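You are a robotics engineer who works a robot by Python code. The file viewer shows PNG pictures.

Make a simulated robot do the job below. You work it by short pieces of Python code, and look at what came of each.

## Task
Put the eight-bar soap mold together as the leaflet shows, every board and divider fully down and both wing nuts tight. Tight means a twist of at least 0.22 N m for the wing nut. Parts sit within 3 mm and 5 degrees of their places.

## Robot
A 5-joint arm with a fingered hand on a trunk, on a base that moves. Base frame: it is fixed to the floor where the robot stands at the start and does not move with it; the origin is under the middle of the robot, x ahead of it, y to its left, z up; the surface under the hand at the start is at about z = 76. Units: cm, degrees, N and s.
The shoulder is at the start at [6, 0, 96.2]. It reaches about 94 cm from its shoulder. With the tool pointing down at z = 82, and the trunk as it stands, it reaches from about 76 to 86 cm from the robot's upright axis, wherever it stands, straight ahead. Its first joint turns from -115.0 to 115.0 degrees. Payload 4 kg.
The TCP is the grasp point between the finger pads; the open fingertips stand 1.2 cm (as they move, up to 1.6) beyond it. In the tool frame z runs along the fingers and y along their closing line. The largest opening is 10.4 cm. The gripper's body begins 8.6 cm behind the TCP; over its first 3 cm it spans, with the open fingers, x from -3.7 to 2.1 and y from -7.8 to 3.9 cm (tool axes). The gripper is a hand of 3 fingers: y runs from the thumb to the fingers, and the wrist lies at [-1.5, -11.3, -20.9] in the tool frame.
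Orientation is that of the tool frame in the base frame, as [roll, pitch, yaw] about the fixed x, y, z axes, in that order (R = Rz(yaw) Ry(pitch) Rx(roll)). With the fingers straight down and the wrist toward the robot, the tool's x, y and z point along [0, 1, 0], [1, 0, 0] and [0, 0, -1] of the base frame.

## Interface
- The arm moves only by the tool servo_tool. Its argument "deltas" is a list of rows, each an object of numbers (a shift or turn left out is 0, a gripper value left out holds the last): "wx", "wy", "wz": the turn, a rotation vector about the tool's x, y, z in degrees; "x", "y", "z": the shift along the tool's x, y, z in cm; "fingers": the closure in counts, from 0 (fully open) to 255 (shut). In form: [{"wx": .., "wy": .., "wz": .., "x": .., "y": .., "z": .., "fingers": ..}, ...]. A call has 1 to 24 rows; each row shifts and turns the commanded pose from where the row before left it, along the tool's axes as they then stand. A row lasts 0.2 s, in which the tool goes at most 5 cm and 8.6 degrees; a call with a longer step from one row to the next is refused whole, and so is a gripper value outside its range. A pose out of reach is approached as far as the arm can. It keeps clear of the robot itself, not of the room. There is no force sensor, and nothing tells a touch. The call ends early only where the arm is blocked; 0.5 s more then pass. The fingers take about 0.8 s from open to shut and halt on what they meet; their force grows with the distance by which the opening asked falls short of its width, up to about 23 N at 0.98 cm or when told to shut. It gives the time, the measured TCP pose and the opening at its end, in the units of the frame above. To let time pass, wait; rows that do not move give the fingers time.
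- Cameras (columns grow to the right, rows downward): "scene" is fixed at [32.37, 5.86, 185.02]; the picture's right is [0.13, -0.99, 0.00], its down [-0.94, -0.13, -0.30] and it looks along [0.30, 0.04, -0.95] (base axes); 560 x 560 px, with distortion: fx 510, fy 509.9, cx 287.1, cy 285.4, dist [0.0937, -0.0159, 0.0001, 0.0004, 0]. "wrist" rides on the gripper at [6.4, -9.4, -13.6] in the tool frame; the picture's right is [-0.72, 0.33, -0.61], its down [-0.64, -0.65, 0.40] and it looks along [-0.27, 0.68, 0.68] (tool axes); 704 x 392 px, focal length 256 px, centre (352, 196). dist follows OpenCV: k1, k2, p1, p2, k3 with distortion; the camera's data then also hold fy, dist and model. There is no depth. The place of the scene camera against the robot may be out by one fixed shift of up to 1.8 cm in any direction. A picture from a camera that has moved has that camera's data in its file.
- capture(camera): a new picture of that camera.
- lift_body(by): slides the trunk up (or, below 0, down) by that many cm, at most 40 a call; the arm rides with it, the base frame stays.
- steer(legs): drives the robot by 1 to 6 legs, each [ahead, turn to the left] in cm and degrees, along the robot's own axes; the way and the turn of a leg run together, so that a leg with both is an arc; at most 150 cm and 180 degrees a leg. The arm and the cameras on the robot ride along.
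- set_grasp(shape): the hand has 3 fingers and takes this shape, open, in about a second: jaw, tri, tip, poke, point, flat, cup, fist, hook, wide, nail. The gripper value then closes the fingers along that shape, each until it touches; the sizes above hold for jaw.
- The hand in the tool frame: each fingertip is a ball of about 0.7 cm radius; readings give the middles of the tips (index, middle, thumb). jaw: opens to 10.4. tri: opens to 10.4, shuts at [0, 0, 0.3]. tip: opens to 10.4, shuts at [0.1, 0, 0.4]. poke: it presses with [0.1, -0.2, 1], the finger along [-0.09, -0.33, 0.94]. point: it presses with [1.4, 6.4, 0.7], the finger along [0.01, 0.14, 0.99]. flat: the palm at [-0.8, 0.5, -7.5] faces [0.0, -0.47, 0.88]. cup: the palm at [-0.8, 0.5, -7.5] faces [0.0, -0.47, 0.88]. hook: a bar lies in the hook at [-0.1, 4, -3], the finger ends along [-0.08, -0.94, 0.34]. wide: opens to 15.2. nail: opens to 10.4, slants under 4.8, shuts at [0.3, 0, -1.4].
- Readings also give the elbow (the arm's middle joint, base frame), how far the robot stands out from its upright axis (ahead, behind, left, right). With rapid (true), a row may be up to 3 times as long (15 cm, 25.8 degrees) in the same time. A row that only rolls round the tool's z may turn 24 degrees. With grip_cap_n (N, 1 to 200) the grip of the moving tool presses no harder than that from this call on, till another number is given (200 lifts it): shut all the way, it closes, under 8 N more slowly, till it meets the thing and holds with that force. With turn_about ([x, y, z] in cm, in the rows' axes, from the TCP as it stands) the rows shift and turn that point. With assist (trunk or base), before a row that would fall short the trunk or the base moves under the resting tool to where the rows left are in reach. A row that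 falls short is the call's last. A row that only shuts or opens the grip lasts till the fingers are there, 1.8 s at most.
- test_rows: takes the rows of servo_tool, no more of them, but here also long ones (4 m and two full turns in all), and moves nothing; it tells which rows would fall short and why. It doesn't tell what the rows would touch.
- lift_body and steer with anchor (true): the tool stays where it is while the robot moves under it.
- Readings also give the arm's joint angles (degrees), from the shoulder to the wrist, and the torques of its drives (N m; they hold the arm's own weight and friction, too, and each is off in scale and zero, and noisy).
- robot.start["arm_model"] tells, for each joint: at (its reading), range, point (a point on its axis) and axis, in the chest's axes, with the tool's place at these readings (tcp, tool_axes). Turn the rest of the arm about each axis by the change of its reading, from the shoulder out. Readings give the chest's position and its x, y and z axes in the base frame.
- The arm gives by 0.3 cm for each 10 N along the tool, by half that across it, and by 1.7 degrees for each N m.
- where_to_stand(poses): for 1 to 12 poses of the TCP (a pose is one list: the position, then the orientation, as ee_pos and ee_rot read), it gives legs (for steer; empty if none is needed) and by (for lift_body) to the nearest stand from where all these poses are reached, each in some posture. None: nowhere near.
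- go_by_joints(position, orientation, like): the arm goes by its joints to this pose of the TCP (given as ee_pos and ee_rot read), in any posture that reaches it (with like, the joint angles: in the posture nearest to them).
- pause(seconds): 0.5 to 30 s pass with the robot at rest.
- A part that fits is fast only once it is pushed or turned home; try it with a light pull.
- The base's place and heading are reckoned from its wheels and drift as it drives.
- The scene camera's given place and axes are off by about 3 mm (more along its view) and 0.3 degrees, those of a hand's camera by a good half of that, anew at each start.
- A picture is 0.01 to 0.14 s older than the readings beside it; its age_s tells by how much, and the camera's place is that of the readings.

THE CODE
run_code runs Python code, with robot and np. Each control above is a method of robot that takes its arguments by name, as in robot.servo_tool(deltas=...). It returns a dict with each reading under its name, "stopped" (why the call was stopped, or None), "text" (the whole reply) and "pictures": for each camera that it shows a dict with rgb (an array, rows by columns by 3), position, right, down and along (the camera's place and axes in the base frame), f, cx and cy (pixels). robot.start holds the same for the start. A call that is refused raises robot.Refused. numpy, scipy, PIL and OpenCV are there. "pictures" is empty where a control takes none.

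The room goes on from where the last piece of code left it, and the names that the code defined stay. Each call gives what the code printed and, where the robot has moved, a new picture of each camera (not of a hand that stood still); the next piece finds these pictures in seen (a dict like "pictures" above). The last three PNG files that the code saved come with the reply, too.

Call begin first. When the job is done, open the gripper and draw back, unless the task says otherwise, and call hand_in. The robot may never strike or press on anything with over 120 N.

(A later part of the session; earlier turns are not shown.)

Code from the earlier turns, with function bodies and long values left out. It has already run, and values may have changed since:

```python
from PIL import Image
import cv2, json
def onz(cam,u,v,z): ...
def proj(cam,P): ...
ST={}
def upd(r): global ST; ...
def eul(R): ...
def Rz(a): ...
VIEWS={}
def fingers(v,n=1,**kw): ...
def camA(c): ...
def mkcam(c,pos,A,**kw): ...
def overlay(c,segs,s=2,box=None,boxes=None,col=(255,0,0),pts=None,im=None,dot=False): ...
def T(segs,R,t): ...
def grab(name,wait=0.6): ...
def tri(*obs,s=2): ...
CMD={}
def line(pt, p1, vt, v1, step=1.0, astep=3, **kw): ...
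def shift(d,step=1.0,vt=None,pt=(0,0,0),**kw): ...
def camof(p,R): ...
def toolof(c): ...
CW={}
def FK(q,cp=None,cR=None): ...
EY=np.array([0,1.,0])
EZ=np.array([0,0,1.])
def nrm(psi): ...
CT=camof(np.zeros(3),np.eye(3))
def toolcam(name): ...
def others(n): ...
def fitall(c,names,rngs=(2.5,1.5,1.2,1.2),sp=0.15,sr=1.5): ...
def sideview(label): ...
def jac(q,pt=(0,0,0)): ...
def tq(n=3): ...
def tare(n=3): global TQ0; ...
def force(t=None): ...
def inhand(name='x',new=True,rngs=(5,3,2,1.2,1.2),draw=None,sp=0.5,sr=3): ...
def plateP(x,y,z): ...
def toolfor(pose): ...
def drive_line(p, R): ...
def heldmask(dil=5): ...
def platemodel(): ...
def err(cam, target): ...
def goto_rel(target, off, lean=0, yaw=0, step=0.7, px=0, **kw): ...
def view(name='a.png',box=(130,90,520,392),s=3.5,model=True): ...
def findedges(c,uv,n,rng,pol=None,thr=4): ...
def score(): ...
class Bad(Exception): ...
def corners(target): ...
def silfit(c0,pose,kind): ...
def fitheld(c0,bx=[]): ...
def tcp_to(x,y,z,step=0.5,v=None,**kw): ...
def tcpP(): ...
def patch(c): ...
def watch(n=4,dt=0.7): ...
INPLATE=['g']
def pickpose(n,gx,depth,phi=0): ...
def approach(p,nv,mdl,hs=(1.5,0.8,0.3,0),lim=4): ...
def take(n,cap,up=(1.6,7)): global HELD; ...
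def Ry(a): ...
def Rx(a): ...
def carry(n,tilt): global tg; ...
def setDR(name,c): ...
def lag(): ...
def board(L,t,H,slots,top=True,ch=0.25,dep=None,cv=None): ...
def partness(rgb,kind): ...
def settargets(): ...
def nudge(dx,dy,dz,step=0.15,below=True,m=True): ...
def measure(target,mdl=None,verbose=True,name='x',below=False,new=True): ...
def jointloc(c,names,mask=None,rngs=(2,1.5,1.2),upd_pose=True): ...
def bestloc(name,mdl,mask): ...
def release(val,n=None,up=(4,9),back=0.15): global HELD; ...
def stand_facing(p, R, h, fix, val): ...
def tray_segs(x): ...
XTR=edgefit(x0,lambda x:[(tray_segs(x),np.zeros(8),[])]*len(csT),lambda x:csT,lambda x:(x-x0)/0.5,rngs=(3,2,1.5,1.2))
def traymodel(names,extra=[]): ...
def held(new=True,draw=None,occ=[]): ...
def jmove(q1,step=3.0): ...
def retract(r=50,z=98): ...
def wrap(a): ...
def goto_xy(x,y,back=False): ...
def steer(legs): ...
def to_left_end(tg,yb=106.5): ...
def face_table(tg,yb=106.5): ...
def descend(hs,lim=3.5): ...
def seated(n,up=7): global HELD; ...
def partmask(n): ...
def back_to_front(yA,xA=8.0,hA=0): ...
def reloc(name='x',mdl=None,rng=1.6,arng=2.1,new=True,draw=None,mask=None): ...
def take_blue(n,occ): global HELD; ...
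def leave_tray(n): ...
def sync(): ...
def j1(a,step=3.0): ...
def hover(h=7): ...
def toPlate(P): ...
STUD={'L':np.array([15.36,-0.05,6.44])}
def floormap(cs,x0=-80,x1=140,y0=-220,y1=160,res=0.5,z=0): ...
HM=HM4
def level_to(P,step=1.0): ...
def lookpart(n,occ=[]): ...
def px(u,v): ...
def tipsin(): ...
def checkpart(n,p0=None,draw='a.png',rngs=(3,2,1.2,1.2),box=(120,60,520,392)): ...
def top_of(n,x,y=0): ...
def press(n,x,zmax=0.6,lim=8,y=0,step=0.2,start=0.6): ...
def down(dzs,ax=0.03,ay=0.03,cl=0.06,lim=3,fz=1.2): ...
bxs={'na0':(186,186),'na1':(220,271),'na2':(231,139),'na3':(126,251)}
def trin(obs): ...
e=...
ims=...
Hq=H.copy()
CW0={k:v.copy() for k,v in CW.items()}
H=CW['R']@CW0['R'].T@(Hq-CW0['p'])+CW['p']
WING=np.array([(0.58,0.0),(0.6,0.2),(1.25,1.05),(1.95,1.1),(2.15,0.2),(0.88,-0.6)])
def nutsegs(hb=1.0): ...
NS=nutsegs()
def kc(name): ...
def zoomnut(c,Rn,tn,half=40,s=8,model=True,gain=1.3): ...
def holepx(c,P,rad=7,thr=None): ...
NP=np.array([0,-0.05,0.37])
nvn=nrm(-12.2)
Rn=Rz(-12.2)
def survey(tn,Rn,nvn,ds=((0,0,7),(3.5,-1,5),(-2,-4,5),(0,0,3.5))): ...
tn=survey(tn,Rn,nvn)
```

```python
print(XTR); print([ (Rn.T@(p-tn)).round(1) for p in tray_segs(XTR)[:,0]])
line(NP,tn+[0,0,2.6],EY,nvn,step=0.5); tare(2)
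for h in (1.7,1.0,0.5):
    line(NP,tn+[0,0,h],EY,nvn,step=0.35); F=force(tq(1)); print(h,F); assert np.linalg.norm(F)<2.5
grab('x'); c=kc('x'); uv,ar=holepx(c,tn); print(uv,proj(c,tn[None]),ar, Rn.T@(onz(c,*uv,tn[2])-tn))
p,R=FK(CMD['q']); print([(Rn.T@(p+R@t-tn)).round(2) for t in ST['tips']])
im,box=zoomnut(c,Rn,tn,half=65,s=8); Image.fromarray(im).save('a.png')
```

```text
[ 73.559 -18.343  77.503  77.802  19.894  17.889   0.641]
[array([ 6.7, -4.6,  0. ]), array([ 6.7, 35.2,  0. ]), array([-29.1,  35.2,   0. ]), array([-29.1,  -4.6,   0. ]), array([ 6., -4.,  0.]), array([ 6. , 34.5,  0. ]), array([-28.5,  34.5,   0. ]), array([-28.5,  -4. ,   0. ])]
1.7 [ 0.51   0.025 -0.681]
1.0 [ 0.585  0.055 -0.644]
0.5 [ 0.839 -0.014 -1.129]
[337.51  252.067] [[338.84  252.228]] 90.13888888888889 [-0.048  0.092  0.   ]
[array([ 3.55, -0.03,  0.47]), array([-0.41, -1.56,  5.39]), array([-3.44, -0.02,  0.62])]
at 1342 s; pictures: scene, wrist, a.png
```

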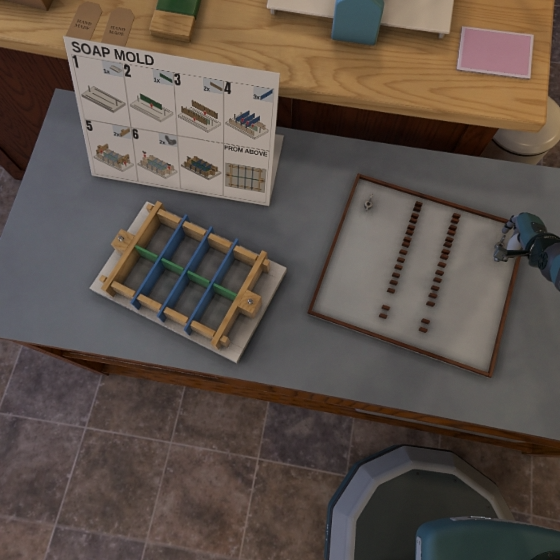

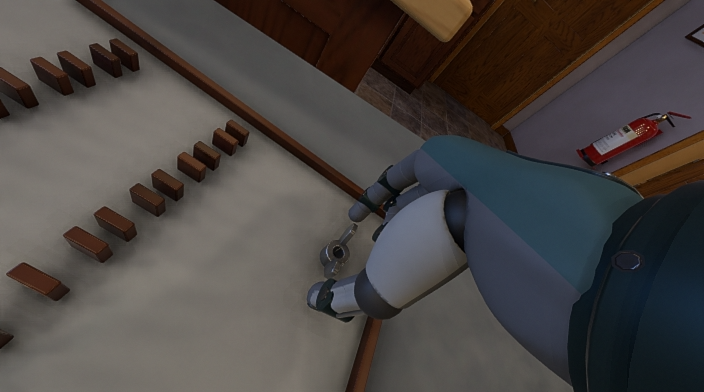

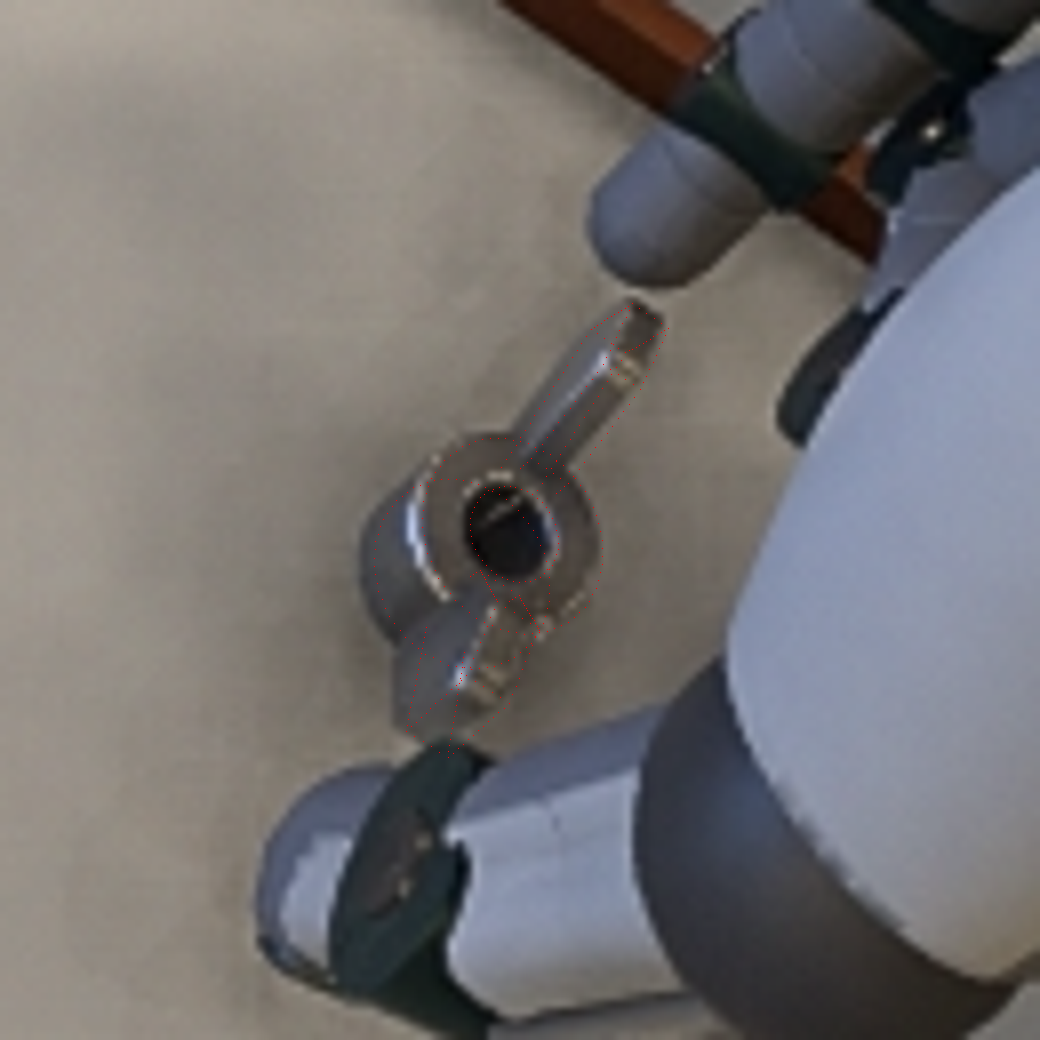

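```python
print((proj(c,np.array([p+R@t for t in ST['tips']]))-box[:2]+.5)*8)
tn=tn+Rn@[-0.04,0.07,0]; line(NP,tn+[0,0,0.5],EY,nvn,step=0.3)
fingers(255,3,grip_cap_n=5); print(ST['w'],ST['tips'].tolist())
grab('x'); c=kc('x'); uv,ar=holepx(c,tn); print(uv,proj(c,tn[None]),ar, Rn.T@(onz(c,*uv,tn[2])-tn))
im,box=zoomnut(c,Rn,tn,half=65,s=8); Image.fromarray(im).save('a.png')
```

```text
[[ 671.854  224.542]
 [1045.177  433.69 ]
 [ 384.539  884.545]]
3.77 [[0.03, 2.56, 0.37], [-0.82, -0.45, -5.42], [-0.04, -2.71, 0.31]]
[340.139 249.64 ] [[338.845 252.231]] 89.5 [ 0.231 -0.008  0.   ]
at 1345 s; pictures: scene, wrist, a.png
```

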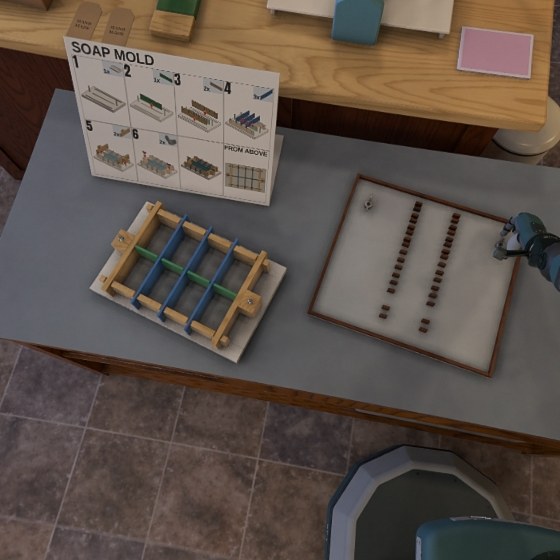

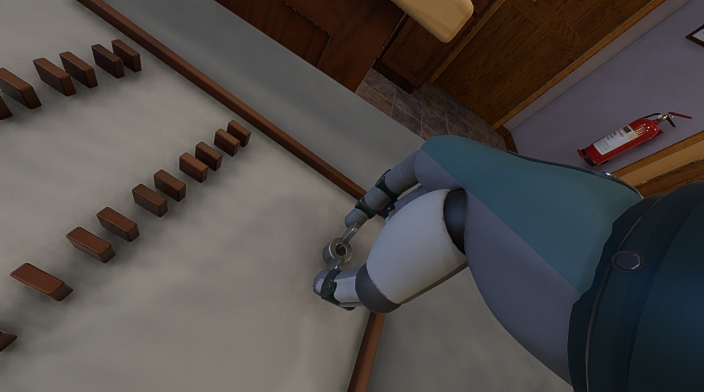

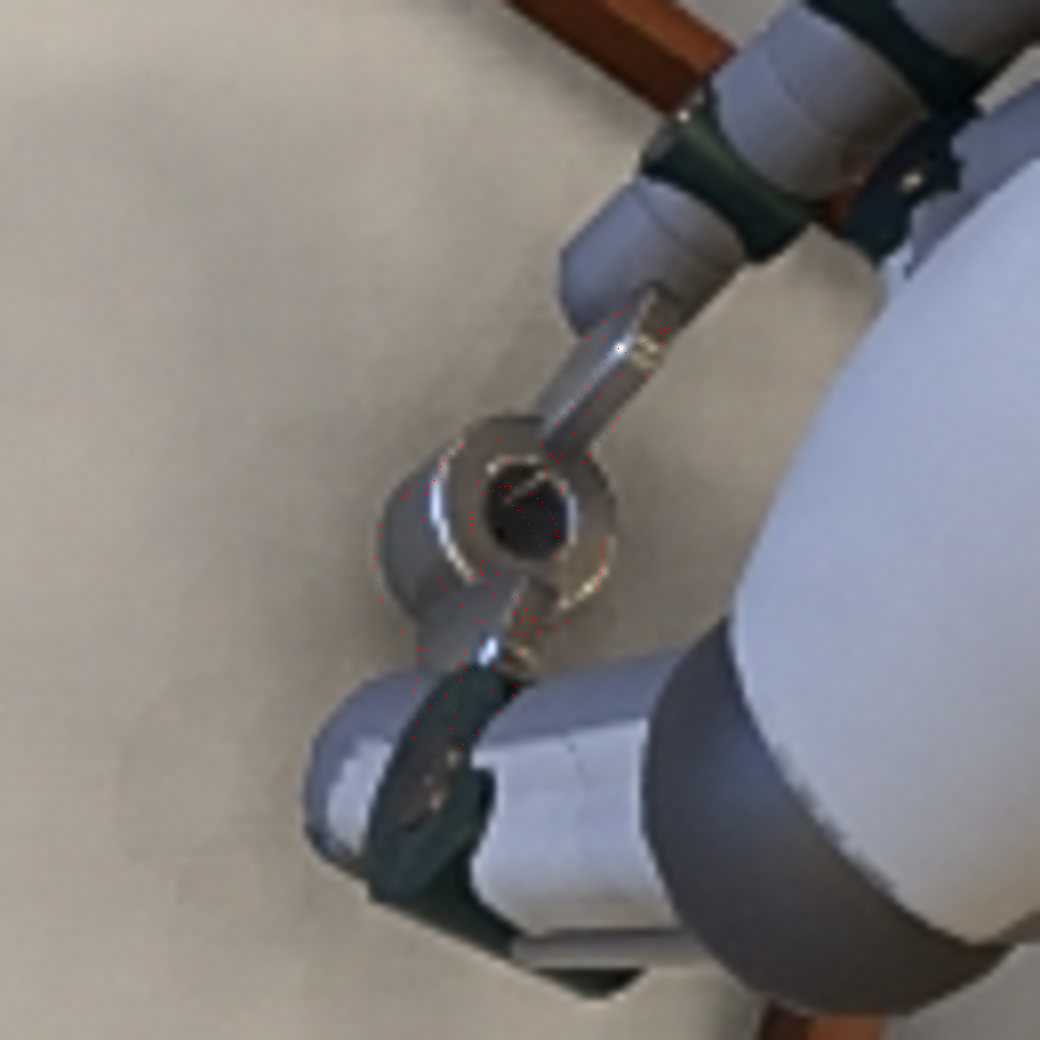

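```python
tn=onz(c,*uv,tn[2]); p,R=FK(CMD['q']); NUT=dict(R=R.T@Rn,t=R.T@(tn-p)); print(NUT['t'])
def nutin(name='x',new=True):
    if new: grab(name,0.5)
    c=toolcam(name); uv,ar=holepx(c,NUT['t']); print('hole px',uv,'model',proj(c,NUT['t'][None])[0],round(ar,1),'w',ST['w']); return zoomnut(c,NUT['R'],NUT['t'],half=40,s=8)[0]
ims=[nutin()]
shift([0,0,0.5],vt=EY,step=0.25); ims.append(nutin()); shift([0,0,1.0],vt=EY,step=0.4); ims.append(nutin())
shift([0,1.5,0.3],vt=EY,step=1.5); shift([0,-1.5,-0.3],vt=EY,step=1.5); upd(robot.pause(seconds=2)); ims.append(nutin())
Image.fromarray(np.vstack([np.hstack(ims[:2]),np.hstack(ims[2:])])).save('a.png')
```

```text
[-0.086  0.181  0.863]
hole px [340.11 249.66] model [340.139 249.64 ] 91.3 w 3.77
hole px [340.037 249.588] model [340.139 249.64 ] 90.8 w 3.77
hole px [341.173 248.201] model [340.139 249.64 ] 119.9 w 3.77
hole px [339.933 249.339] model [340.139 249.64 ] 92.3 w 3.77
at 1352 s; pictures: scene, wrist, a.png
```

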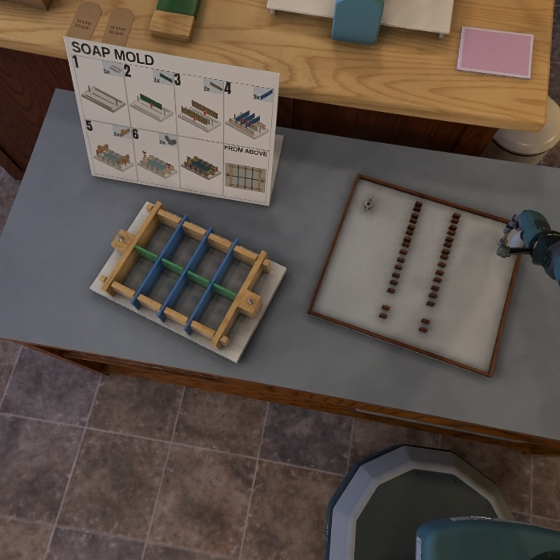

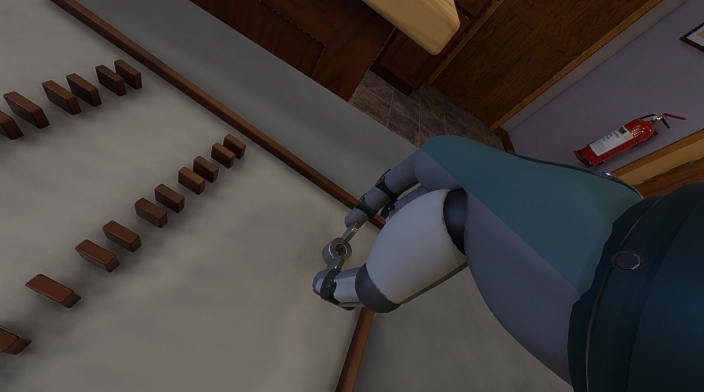

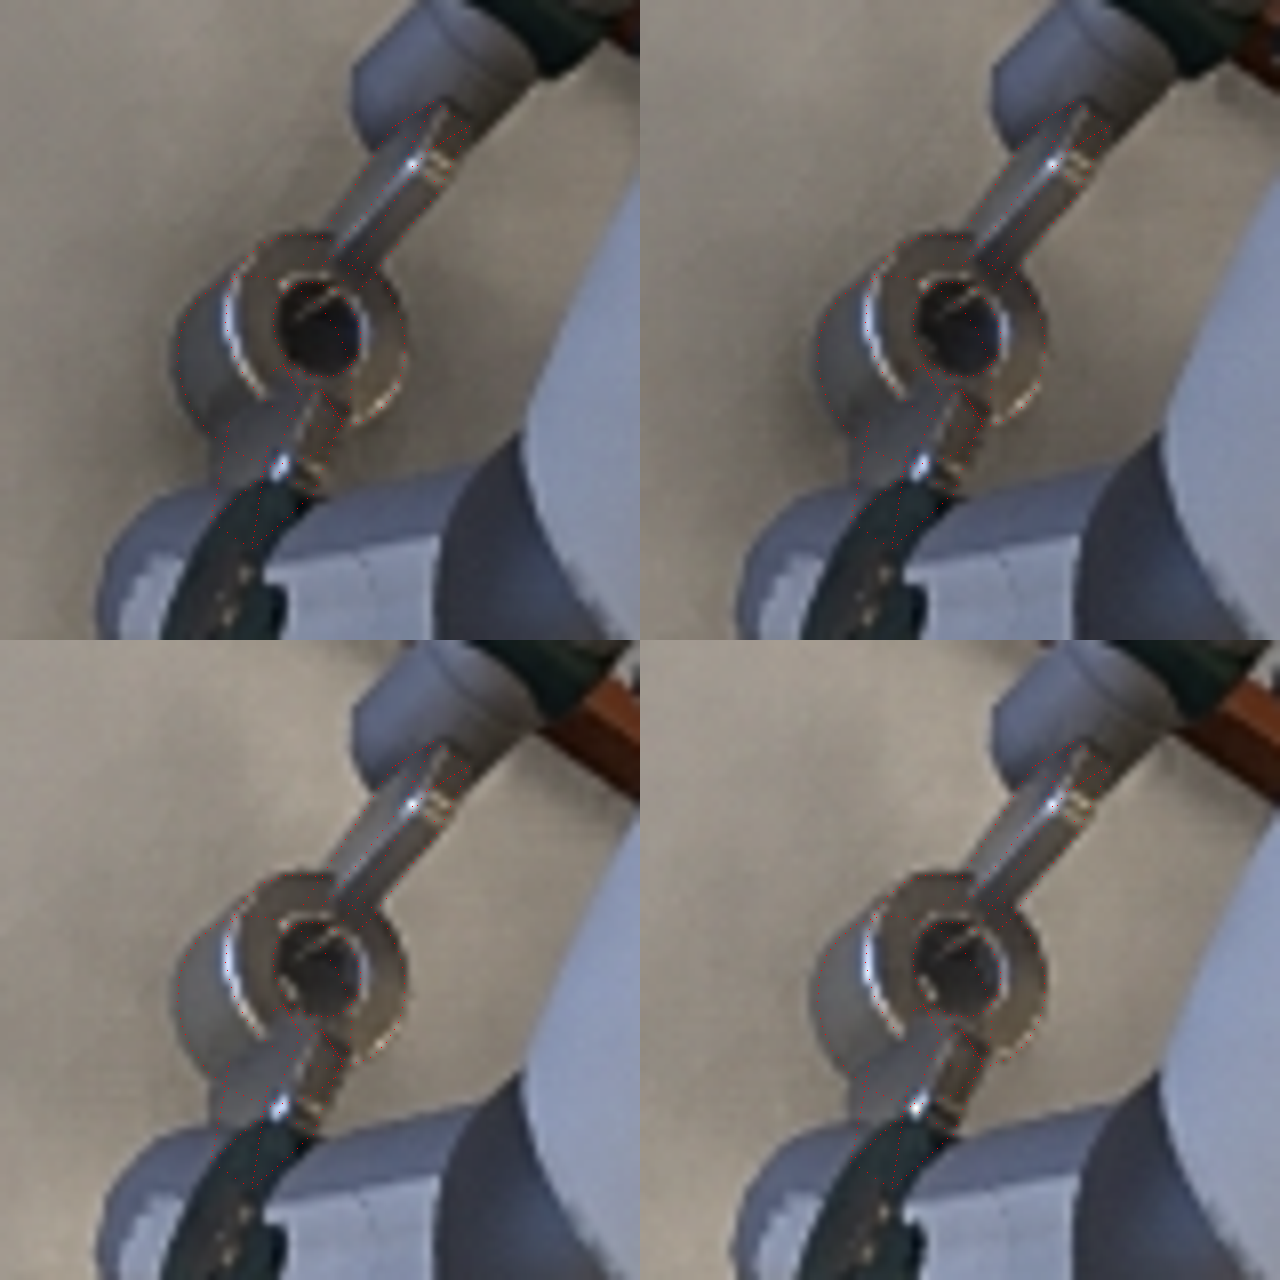

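```python
def nut_to(P,step=1.0,tilt=None):
    # bottom middle of the nut to P, axis upright
    return line(NUT['t']+NUT['R']@[0,0,-1.0],P,NUT['R'][:,2],EZ if tilt is None else tilt,step=step,astep=1.5)
SR=plateP(*STUD['R']); p,R=FK(CMD['q']); P0=p+R@NUT['t']
nut_to([75,-15,80],1.5); nutin(); nut_to([66,2,SR[2]+2.5],1.2); nutin(); nut_to(SR+[0,0,2.0],1.0); im=nutin(); print(CMD['q'])
NM=HM.copy().astype(np.uint8); cv2.circle(NM,(338,250),26,1,-1); NM=NM.astype(HM.dtype)
def nutmeas(S,new=True):
    c=reloc(mdl=platemodel(),rng=0.4,arng=0,mask=NM,new=new); c=jointloc(c,INPLATE,NM); p,R=toolof(c); Rn=R@NUT['R']; tn=p+R@NUT['t']
    e=tn+Rn@[0,0,-1.0]-S; print('bottom - stud tip',e,'tilt',np.degrees(Rn[:2,2]).round(2)); NUT.update(cam=c,W=(Rn,tn),e=e); return e
def nutview(S,half=50,s=10):
    im,box=zoomnut(NUT['cam'],*NUT['W'],half=half,s=s); im=Image.fromarray(im); a=np.linspace(0,2*np.pi,17); P=S+np.stack([0.3*np.cos(a),0.3*np.sin(a),0*a],1)
    overlay(NUT['cam'],np.array([[P[k],P[k+1]] for k in range(16)]),s,box=box,col=(0,255,255),im=im); im.save('a.png')
nutmeas(SR,new=False); nutview(SR)
```

```text
hole px [340.428 250.666] model [340.139 249.64 ] 104.3 w 3.77
hole px [339.812 250.449] model [340.139 249.64 ] 130.1 w 3.77
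hole px [339.677 248.86 ] model [340.139 249.64 ] 90.3 w 3.77
[-49.132  44.183   0.     83.281   0.     14.633  14.619]
reloc coarse [ 0.1  -0.05  0.  ] dp [-0.066 -0.145  0.128] drot [-0.014  0.157 -0.221] n 1396 med 0.117 base [ 10.372 -37.36 ] 0.45 DRz -0.06
bottom - stud tip [-0.064 -0.155  2.129] tilt [ 0.18 -0.02]
at 1365 s; pictures: scene, wrist, a.png
```

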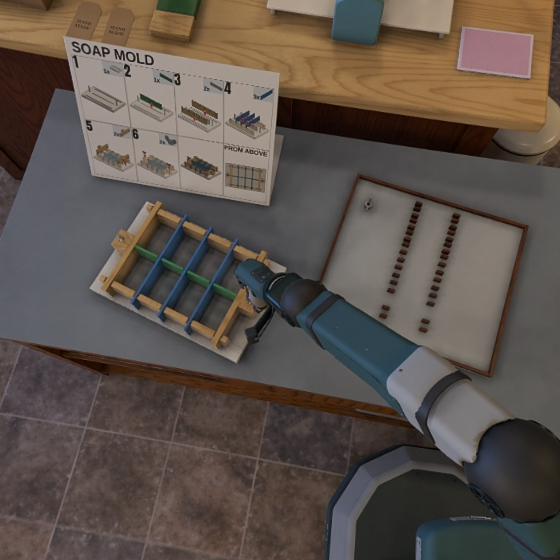

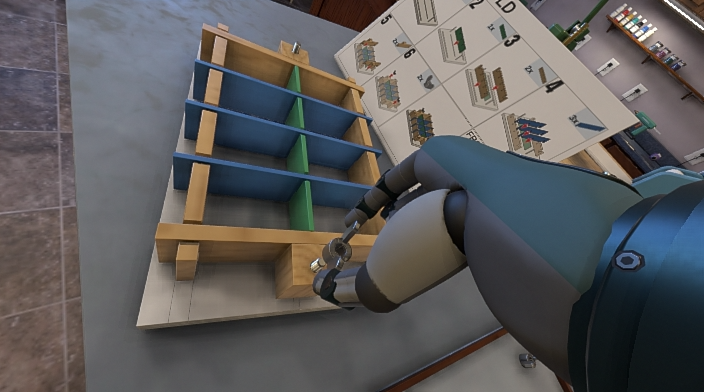

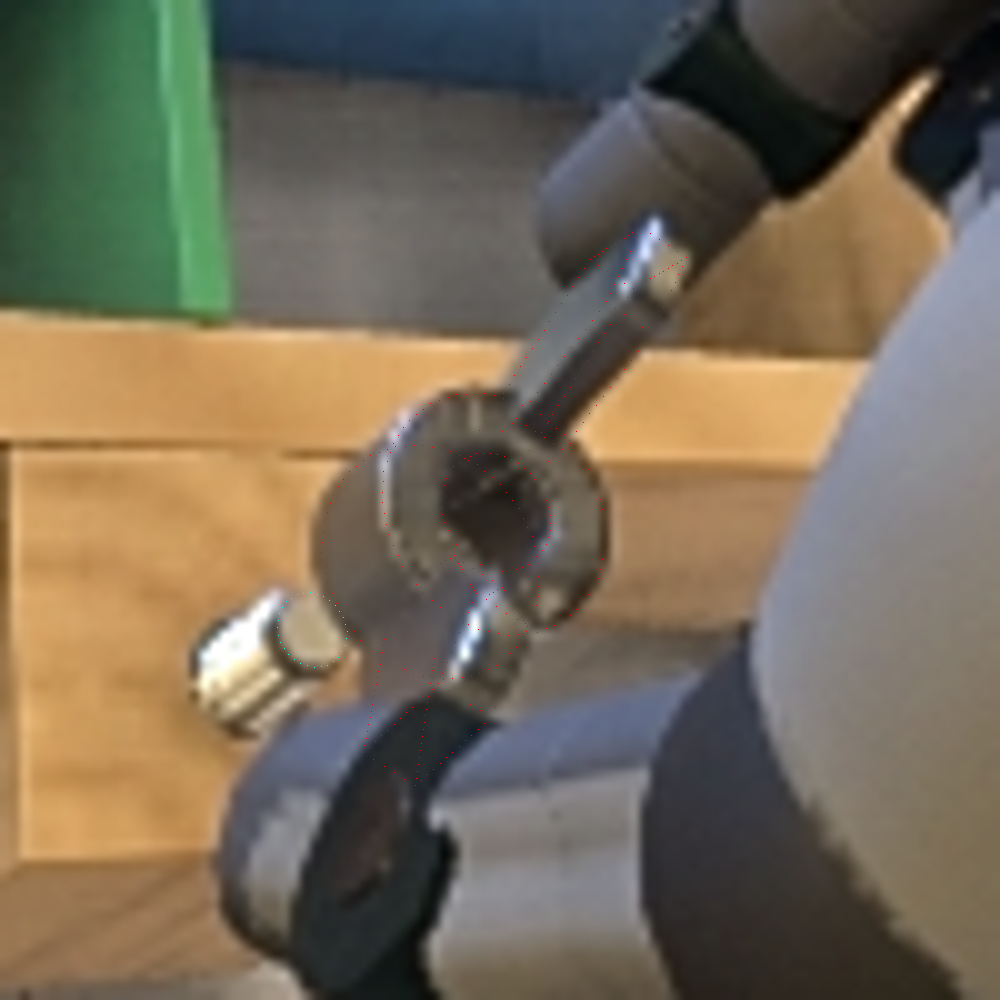

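```python
dcam=np.linalg.norm(NUT['t']-CT['position'])/256; NUT['t']=NUT['t']+dcam*(-0.35*np.array(CT['right'])-0.3*np.array(CT['down']))
TEMPL={}
def crop(name='x'): return VIEWS[name]['rgb'][222:268,322:362].astype(np.float32).mean(2)
def nut_step(S,z,step=0.25,corr=0.8):
    e=NUT['e']; p,R=FK(CMD['q']); d=np.array([-corr*e[0],-corr*e[1],z-e[2]]); shift(d,vt=NUT['R'][:,2],pt=NUT['t'],step=step); e=nutmeas(S); F=force(tq(1)); print('   want',z,'F',F,'w',ST['w'],ST['tips'][[0,2]].tolist()); return e,F
nut_to(SR+[0,0,1.0],0.5); nutmeas(SR); tare(2); ims=[]
for z in (0.5,0.2,0.05):
    e,F=nut_step(SR,z); ims.append(zoomnut(NUT['cam'],*NUT['W'],half=40,s=8)[0])
nutview(SR)
```

```text
reloc coarse [0.1 0.1 0. ] dp [ 0.018  0.005 -0.066] drot [ 0.015  0.182 -0.008] n 1442 med 0.12 base [ 10.381 -37.348] 0.44 DRz 0.04
bottom - stud tip [0.009 0.009 0.922] tilt [ 0.19 -0.  ]
reloc coarse [-0.05 -0.05  0.  ] dp [ 0.019  0.049 -0.004] drot [-0.01   0.195  0.004] n 1454 med 0.118 base [ 10.404 -37.302] 0.45 DRz 0.04
bottom - stud tip [0.022 0.049 0.5  ] tilt [0.19 0.02]
   want 0.5 F [-0.125  0.144 -0.038] w 3.91 [[0.03, 2.56, 0.37], [-0.04, -2.69, 0.26]]
reloc coarse [0.1  0.05 0.  ] dp [-0.048 -0.029  0.02 ] drot [-0.007  0.185  0.006] n 1427 med 0.124 base [ 10.361 -37.336] 0.45 DRz 0.06
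bottom - stud tip [-0.044 -0.025  0.228] tilt [ 0.17 -0.02]
   want 0.2 F [-0.089  0.092  0.072] w 3.92 [[0.03, 2.56, 0.37], [0.1, -2.73, 0.14]]
reloc coarse [-0.05  0.1   0.  ] dp [-0.019  0.011 -0.009] drot [0.028 0.172 0.015] n 1425 med 0.116 base [ 10.356 -37.337] 0.47 DRz 0.03
bottom - stud tip [-0.022  0.013  0.052] tilt [ 0.19 -0.02]
   want 0.05 F [-0.163  0.162 -0.009] w 3.92 [[0.03, 2.56, 0.37], [0.1, -2.73, 0.14]]
at 1373 s; pictures: scene, wrist, a.png
```

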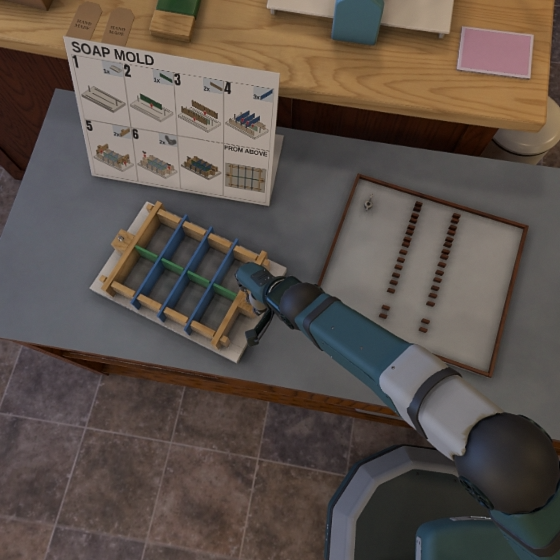

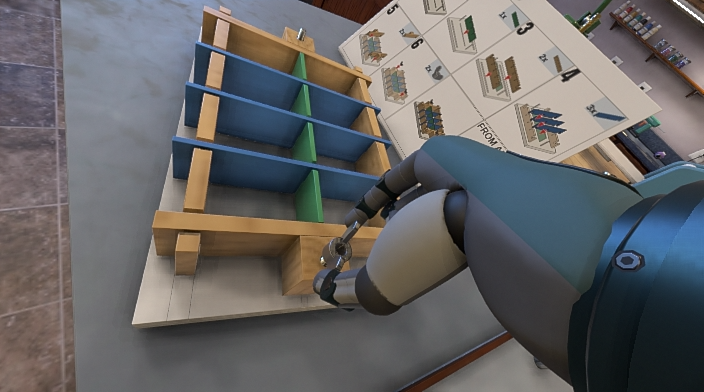

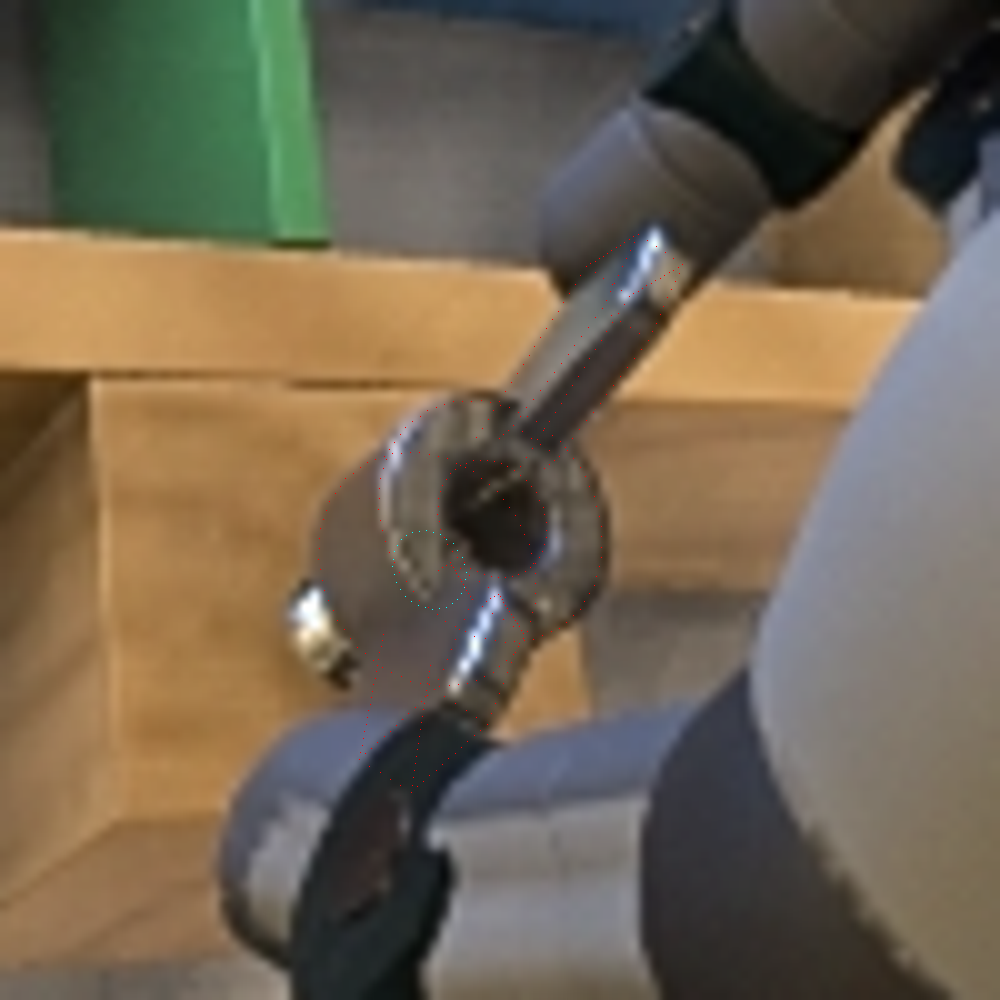

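```python
ims=[]
for z in (-0.08,-0.2,-0.32,-0.44,-0.56,-0.68):
    e,F=nut_step(SR,z,corr=0.5); ims.append(zoomnut(NUT['cam'],*NUT['W'],half=30,s=8)[0])
    if np.linalg.norm(F)>1.2: break
while len(ims)<6: ims.append(ims[-1]*0)
Image.fromarray(np.vstack([np.hstack(ims[:3]),np.hstack(ims[3:])])).save('a.png')
```

```text
reloc coarse [-0.  -0.1  0. ] dp [0.006 0.029 0.011] drot [0.024 0.194 0.013] n 1426 med 0.111 base [ 10.374 -37.319] 0.48 DRz 0.00
bottom - stud tip [-0.014  0.033 -0.094] tilt [ 0.18 -0.04]
   want -0.08 F [ 0.09   0.316 -0.134] w 3.91 [[0.03, 2.56, 0.37], [-0.03, -2.71, 0.14]]
reloc coarse [ 0.05 -0.05  0.  ] dp [ 0.019 -0.041  0.023] drot [ 0.022  0.162 -0.002] n 1444 med 0.113 base [ 10.392 -37.359] 0.48 DRz 0.02
bottom - stud tip [ 0.016 -0.024 -0.159] tilt [ 0.16 -0.01]
   want -0.2 F [ 0.018  0.254 -0.247] w 3.91 [[0.03, 2.56, 0.37], [-0.03, -2.71, 0.14]]
reloc coarse [-0.2   0.05  0.  ] dp [0.016 0.006 0.037] drot [ 0.021  0.159 -0.011] n 1441 med 0.115 base [ 10.398 -37.344] 0.47 DRz 0.05
bottom - stud tip [ 0.024 -0.007 -0.288] tilt [ 0.16 -0.03]
   want -0.32 F [ 0.007  0.171 -0.079] w 3.91 [[0.03, 2.56, 0.37], [-0.03, -2.71, 0.14]]
reloc coarse [0.2 0.1 0. ] dp [ 0.018  0.022 -0.053] drot [ 0.023  0.159 -0.015] n 1429 med 0.115 base [ 10.402 -37.309] 0.45 DRz -0.10
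bottom - stud tip [ 0.034  0.02  -0.487] tilt [ 0.17 -0.01]
   want -0.44 F [-0.027  0.198 -0.035] w 3.91 [[0.03, 2.56, 0.37], [-0.03, -2.71, 0.14]]
reloc coarse [-0.  -0.1  0. ] dp [-0.058  0.025  0.043] drot [0.045 0.181 0.027] n 1442 med 0.113 base [ 10.37  -37.307] 0.48 DRz 0.05
bottom - stud tip [-0.045  0.034 -0.521] tilt [ 0.17 -0.05]
   want -0.56 F [0.393 0.428 0.105] w 3.91 [[0.03, 2.56, 0.37], [-0.03, -2.71, 0.14]]
reloc coarse [-0.15 -0.2   0.2 ] dp [ 0.029 -0.026 -0.004] drot [ 0.026  0.151 -0.003] n 1432 med 0.12 base [ 10.396 -37.33 ] 0.48 DRz -0.09
bottom - stud tip [ 0.008 -0.008 -0.686] tilt [ 0.15 -0.02]
   want -0.68 F [ 0.462  0.59  -0.269] w 3.92 [[0.03, 2.56, 0.37], [-0.03, -2.71, 0.14]]
at 1383 s; pictures: scene, wrist, a.png
```

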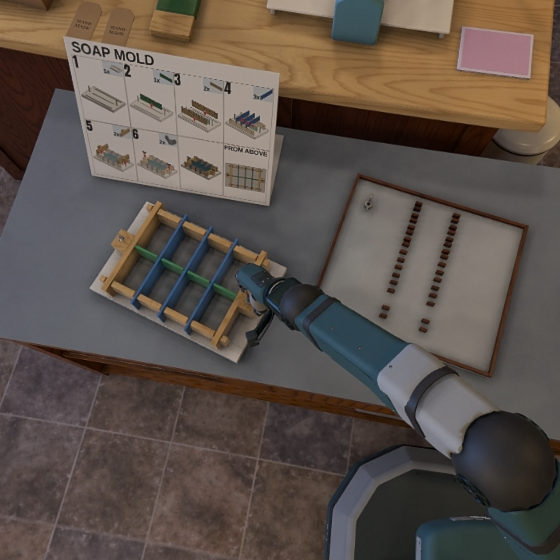

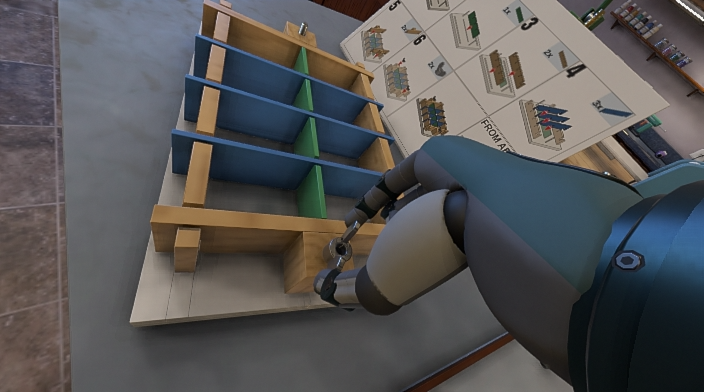

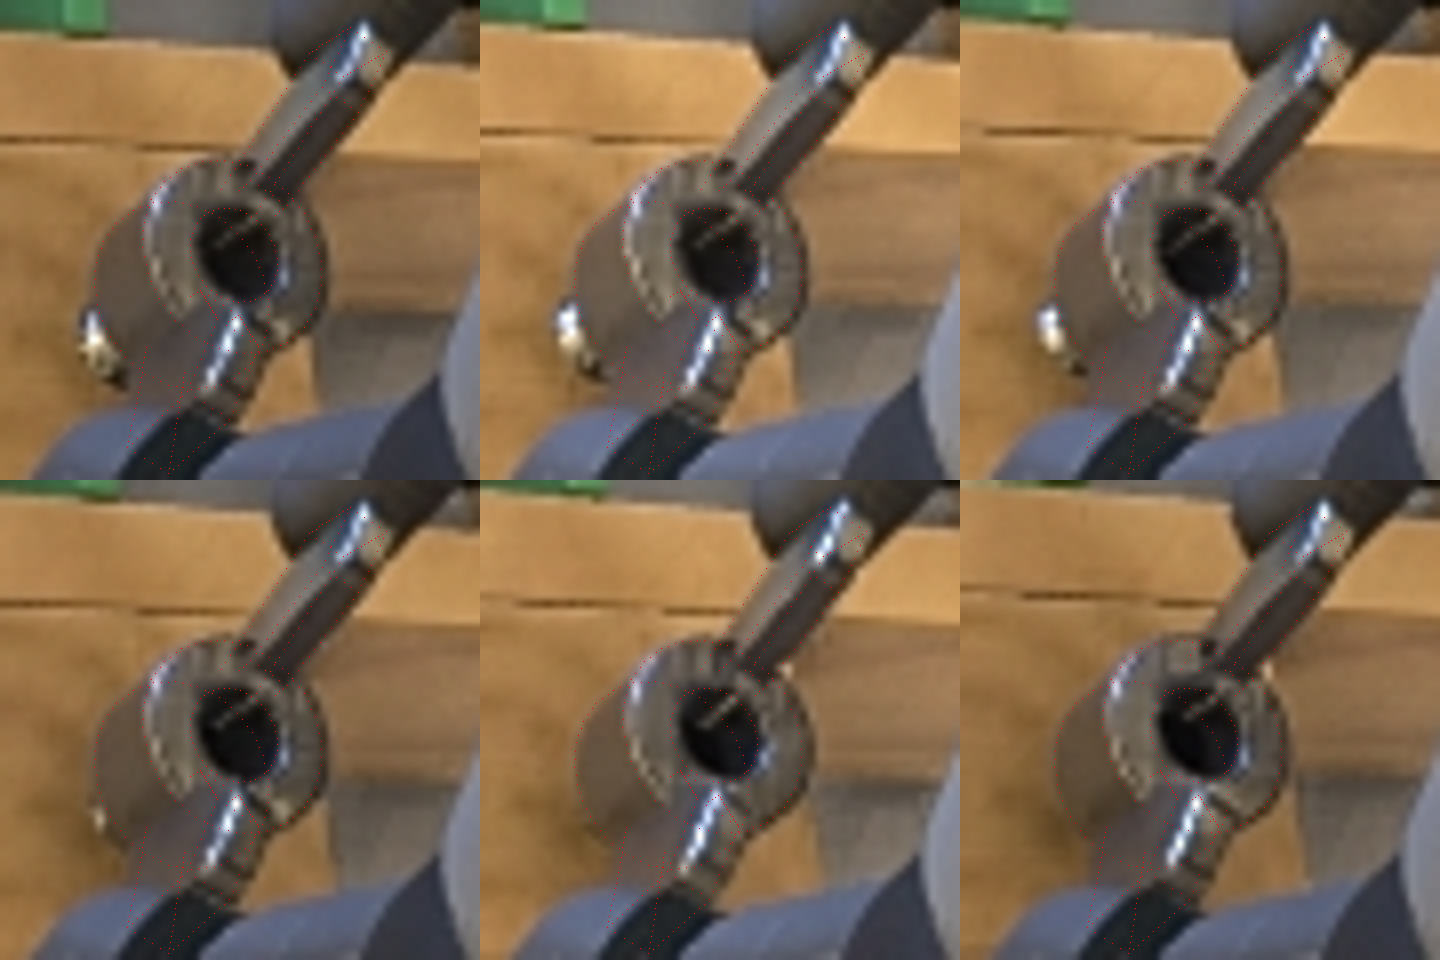

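```python
ims=[]
for z in (-0.8,-0.92,-1.04,-1.16,-1.28,-1.4):
    e,F=nut_step(SR,z,corr=0.5); ims.append(zoomnut(NUT['cam'],*NUT['W'],half=30,s=8)[0])
    if F[2]>1.0 or np.linalg.norm(F)>2: break
while len(ims)<6: ims.append(ims[-1]*0)
Image.fromarray(np.vstack([np.hstack(ims[:3]),np.hstack(ims[3:])])).save('a.png')
```

```text
reloc coarse [0.1  0.05 0.  ] dp [ 0.013  0.03  -0.048] drot [0.047 0.136 0.001] n 1426 med 0.11 base [ 10.41  -37.301] 0.48 DRz 0.03
bottom - stud tip [ 0.017  0.026 -0.854] tilt [ 0.13 -0.06]
   want -0.8 F [-0.055  0.946 -0.985] w 3.91 [[0.03, 2.56, 0.37], [-0.03, -2.71, 0.14]]
reloc coarse [-0.1 -0.3  0.2] dp [ 0.029 -0.027  0.027] drot [ 0.065  0.102 -0.008] n 1423 med 0.115 base [ 10.431 -37.321] 0.47 DRz 0.02
bottom - stud tip [ 0.039 -0.013 -0.876] tilt [ 0.1  -0.05]
   want -0.92 F [-0.23   1.908  0.261] w 3.92 [[0.03, 2.56, 0.37], [-0.03, -2.71, 0.14]]
reloc coarse [-0.05 -0.    0.  ] dp [ 0.007 -0.026  0.083] drot [ 0.048  0.092 -0.021] n 1425 med 0.117 base [ 10.418 -37.328] 0.45 DRz -0.02
bottom - stud tip [ 0.03  -0.033 -0.964] tilt [ 0.1  -0.04]
   want -1.04 F [0.226 2.339 2.555] w 3.89 [[0.03, 2.56, 0.37], [0.1, -2.63, 0.2]]
at 1388 s; pictures: scene, wrist, a.png
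```

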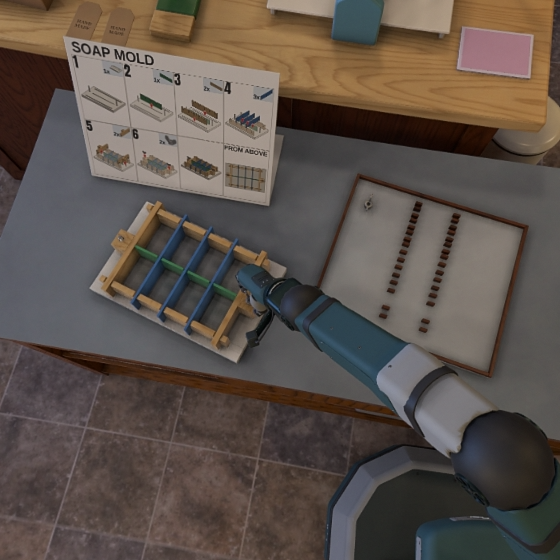

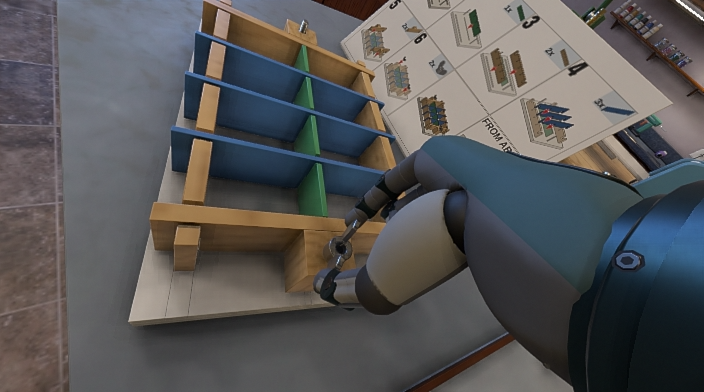

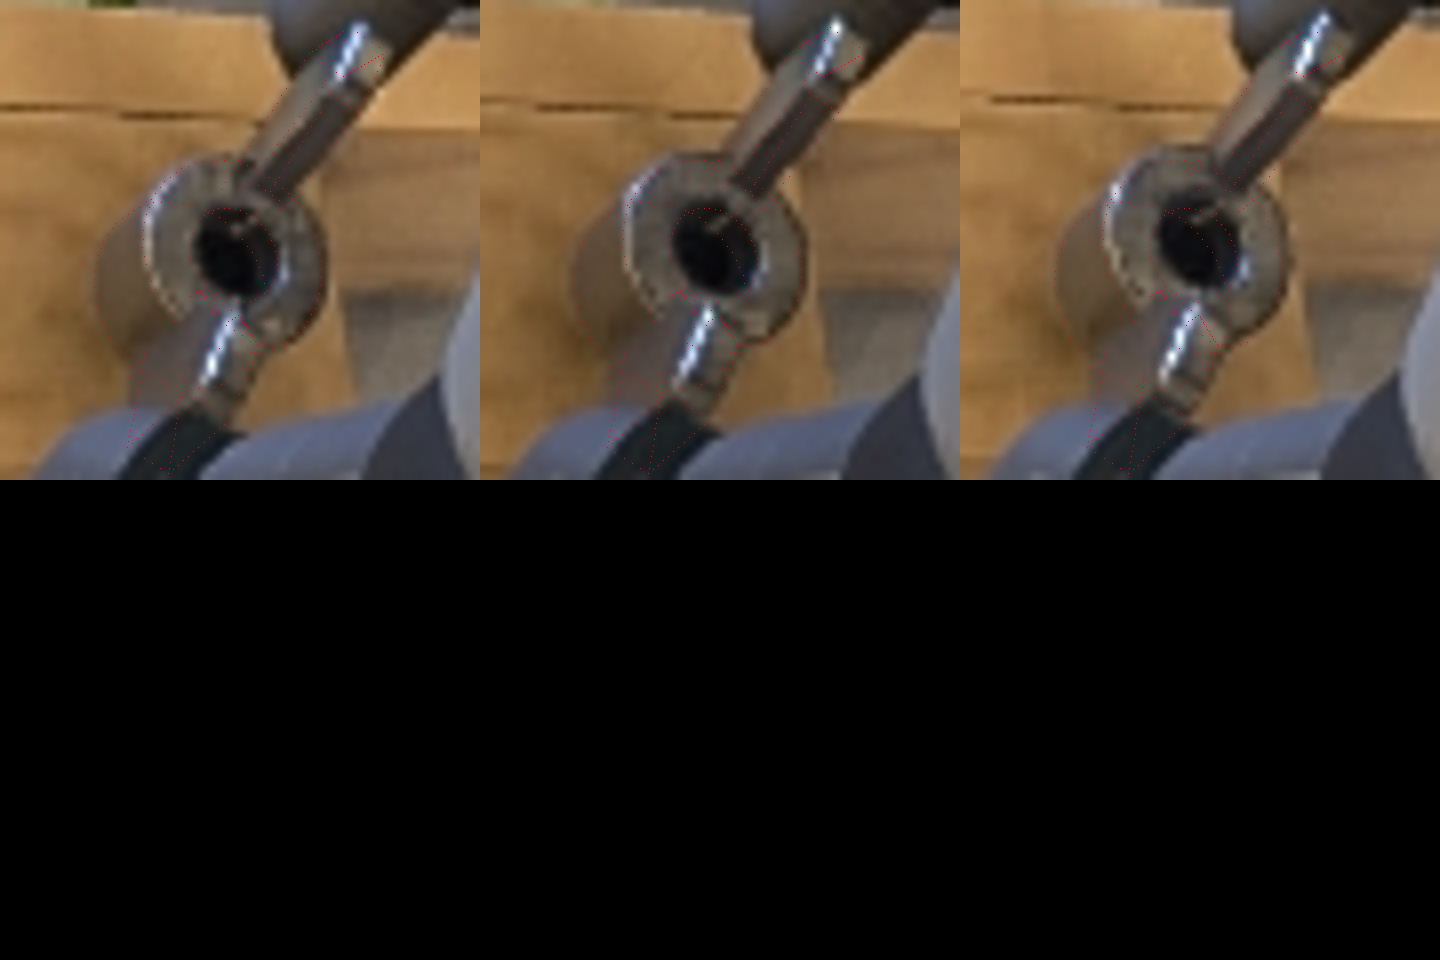

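```python
shift([0,0.05,0.08],vt=NUT['R'][:,2]); fingers(135,3,grip_cap_n=200); fingers(110,2); print(ST['w'])
shift([0,0,3],vt=EY,step=0.6)
cs=[]
def lookmold(name):
    c=reloc(name=name,mdl=platemodel(),rng=0.4,arng=0,mask=NM); c=jointloc(c,INPLATE,NM); VIEWS[name]['loc']=c; return c
cs.append(lookmold('m0')); shift([-1.5,-4.5,0],vt=EY,step=1); cs.append(lookmold('m1'))
Rn=Rz(eul(NUT['W'][0])[2]); tn=SR+[0,0,1-0.87]
ims=[zoomnut(c,Rn,tn,half=40,s=9)[0] for c in cs]; Image.fromarray(np.hstack(ims)).save('a.png'); print(eul(Rn))
```

```text
5.9
reloc coarse [0.1 0.1 0. ] dp [-0.051  0.027 -0.167] drot [ 0.027  0.178 -0.004] n 1411 med 0.121 base [ 10.364 -37.298] 0.44 DRz -0.07
reloc coarse [-0.2   0.25  0.  ] dp [-0.044 -0.033  0.07 ] drot [-0.031  0.228  0.09 ] n 1370 med 0.121 base [ 10.398 -37.406] 0.53 DRz -0.13
[ 0.     0.    37.937]
at 1394 s; pictures: scene, wrist, a.png
```

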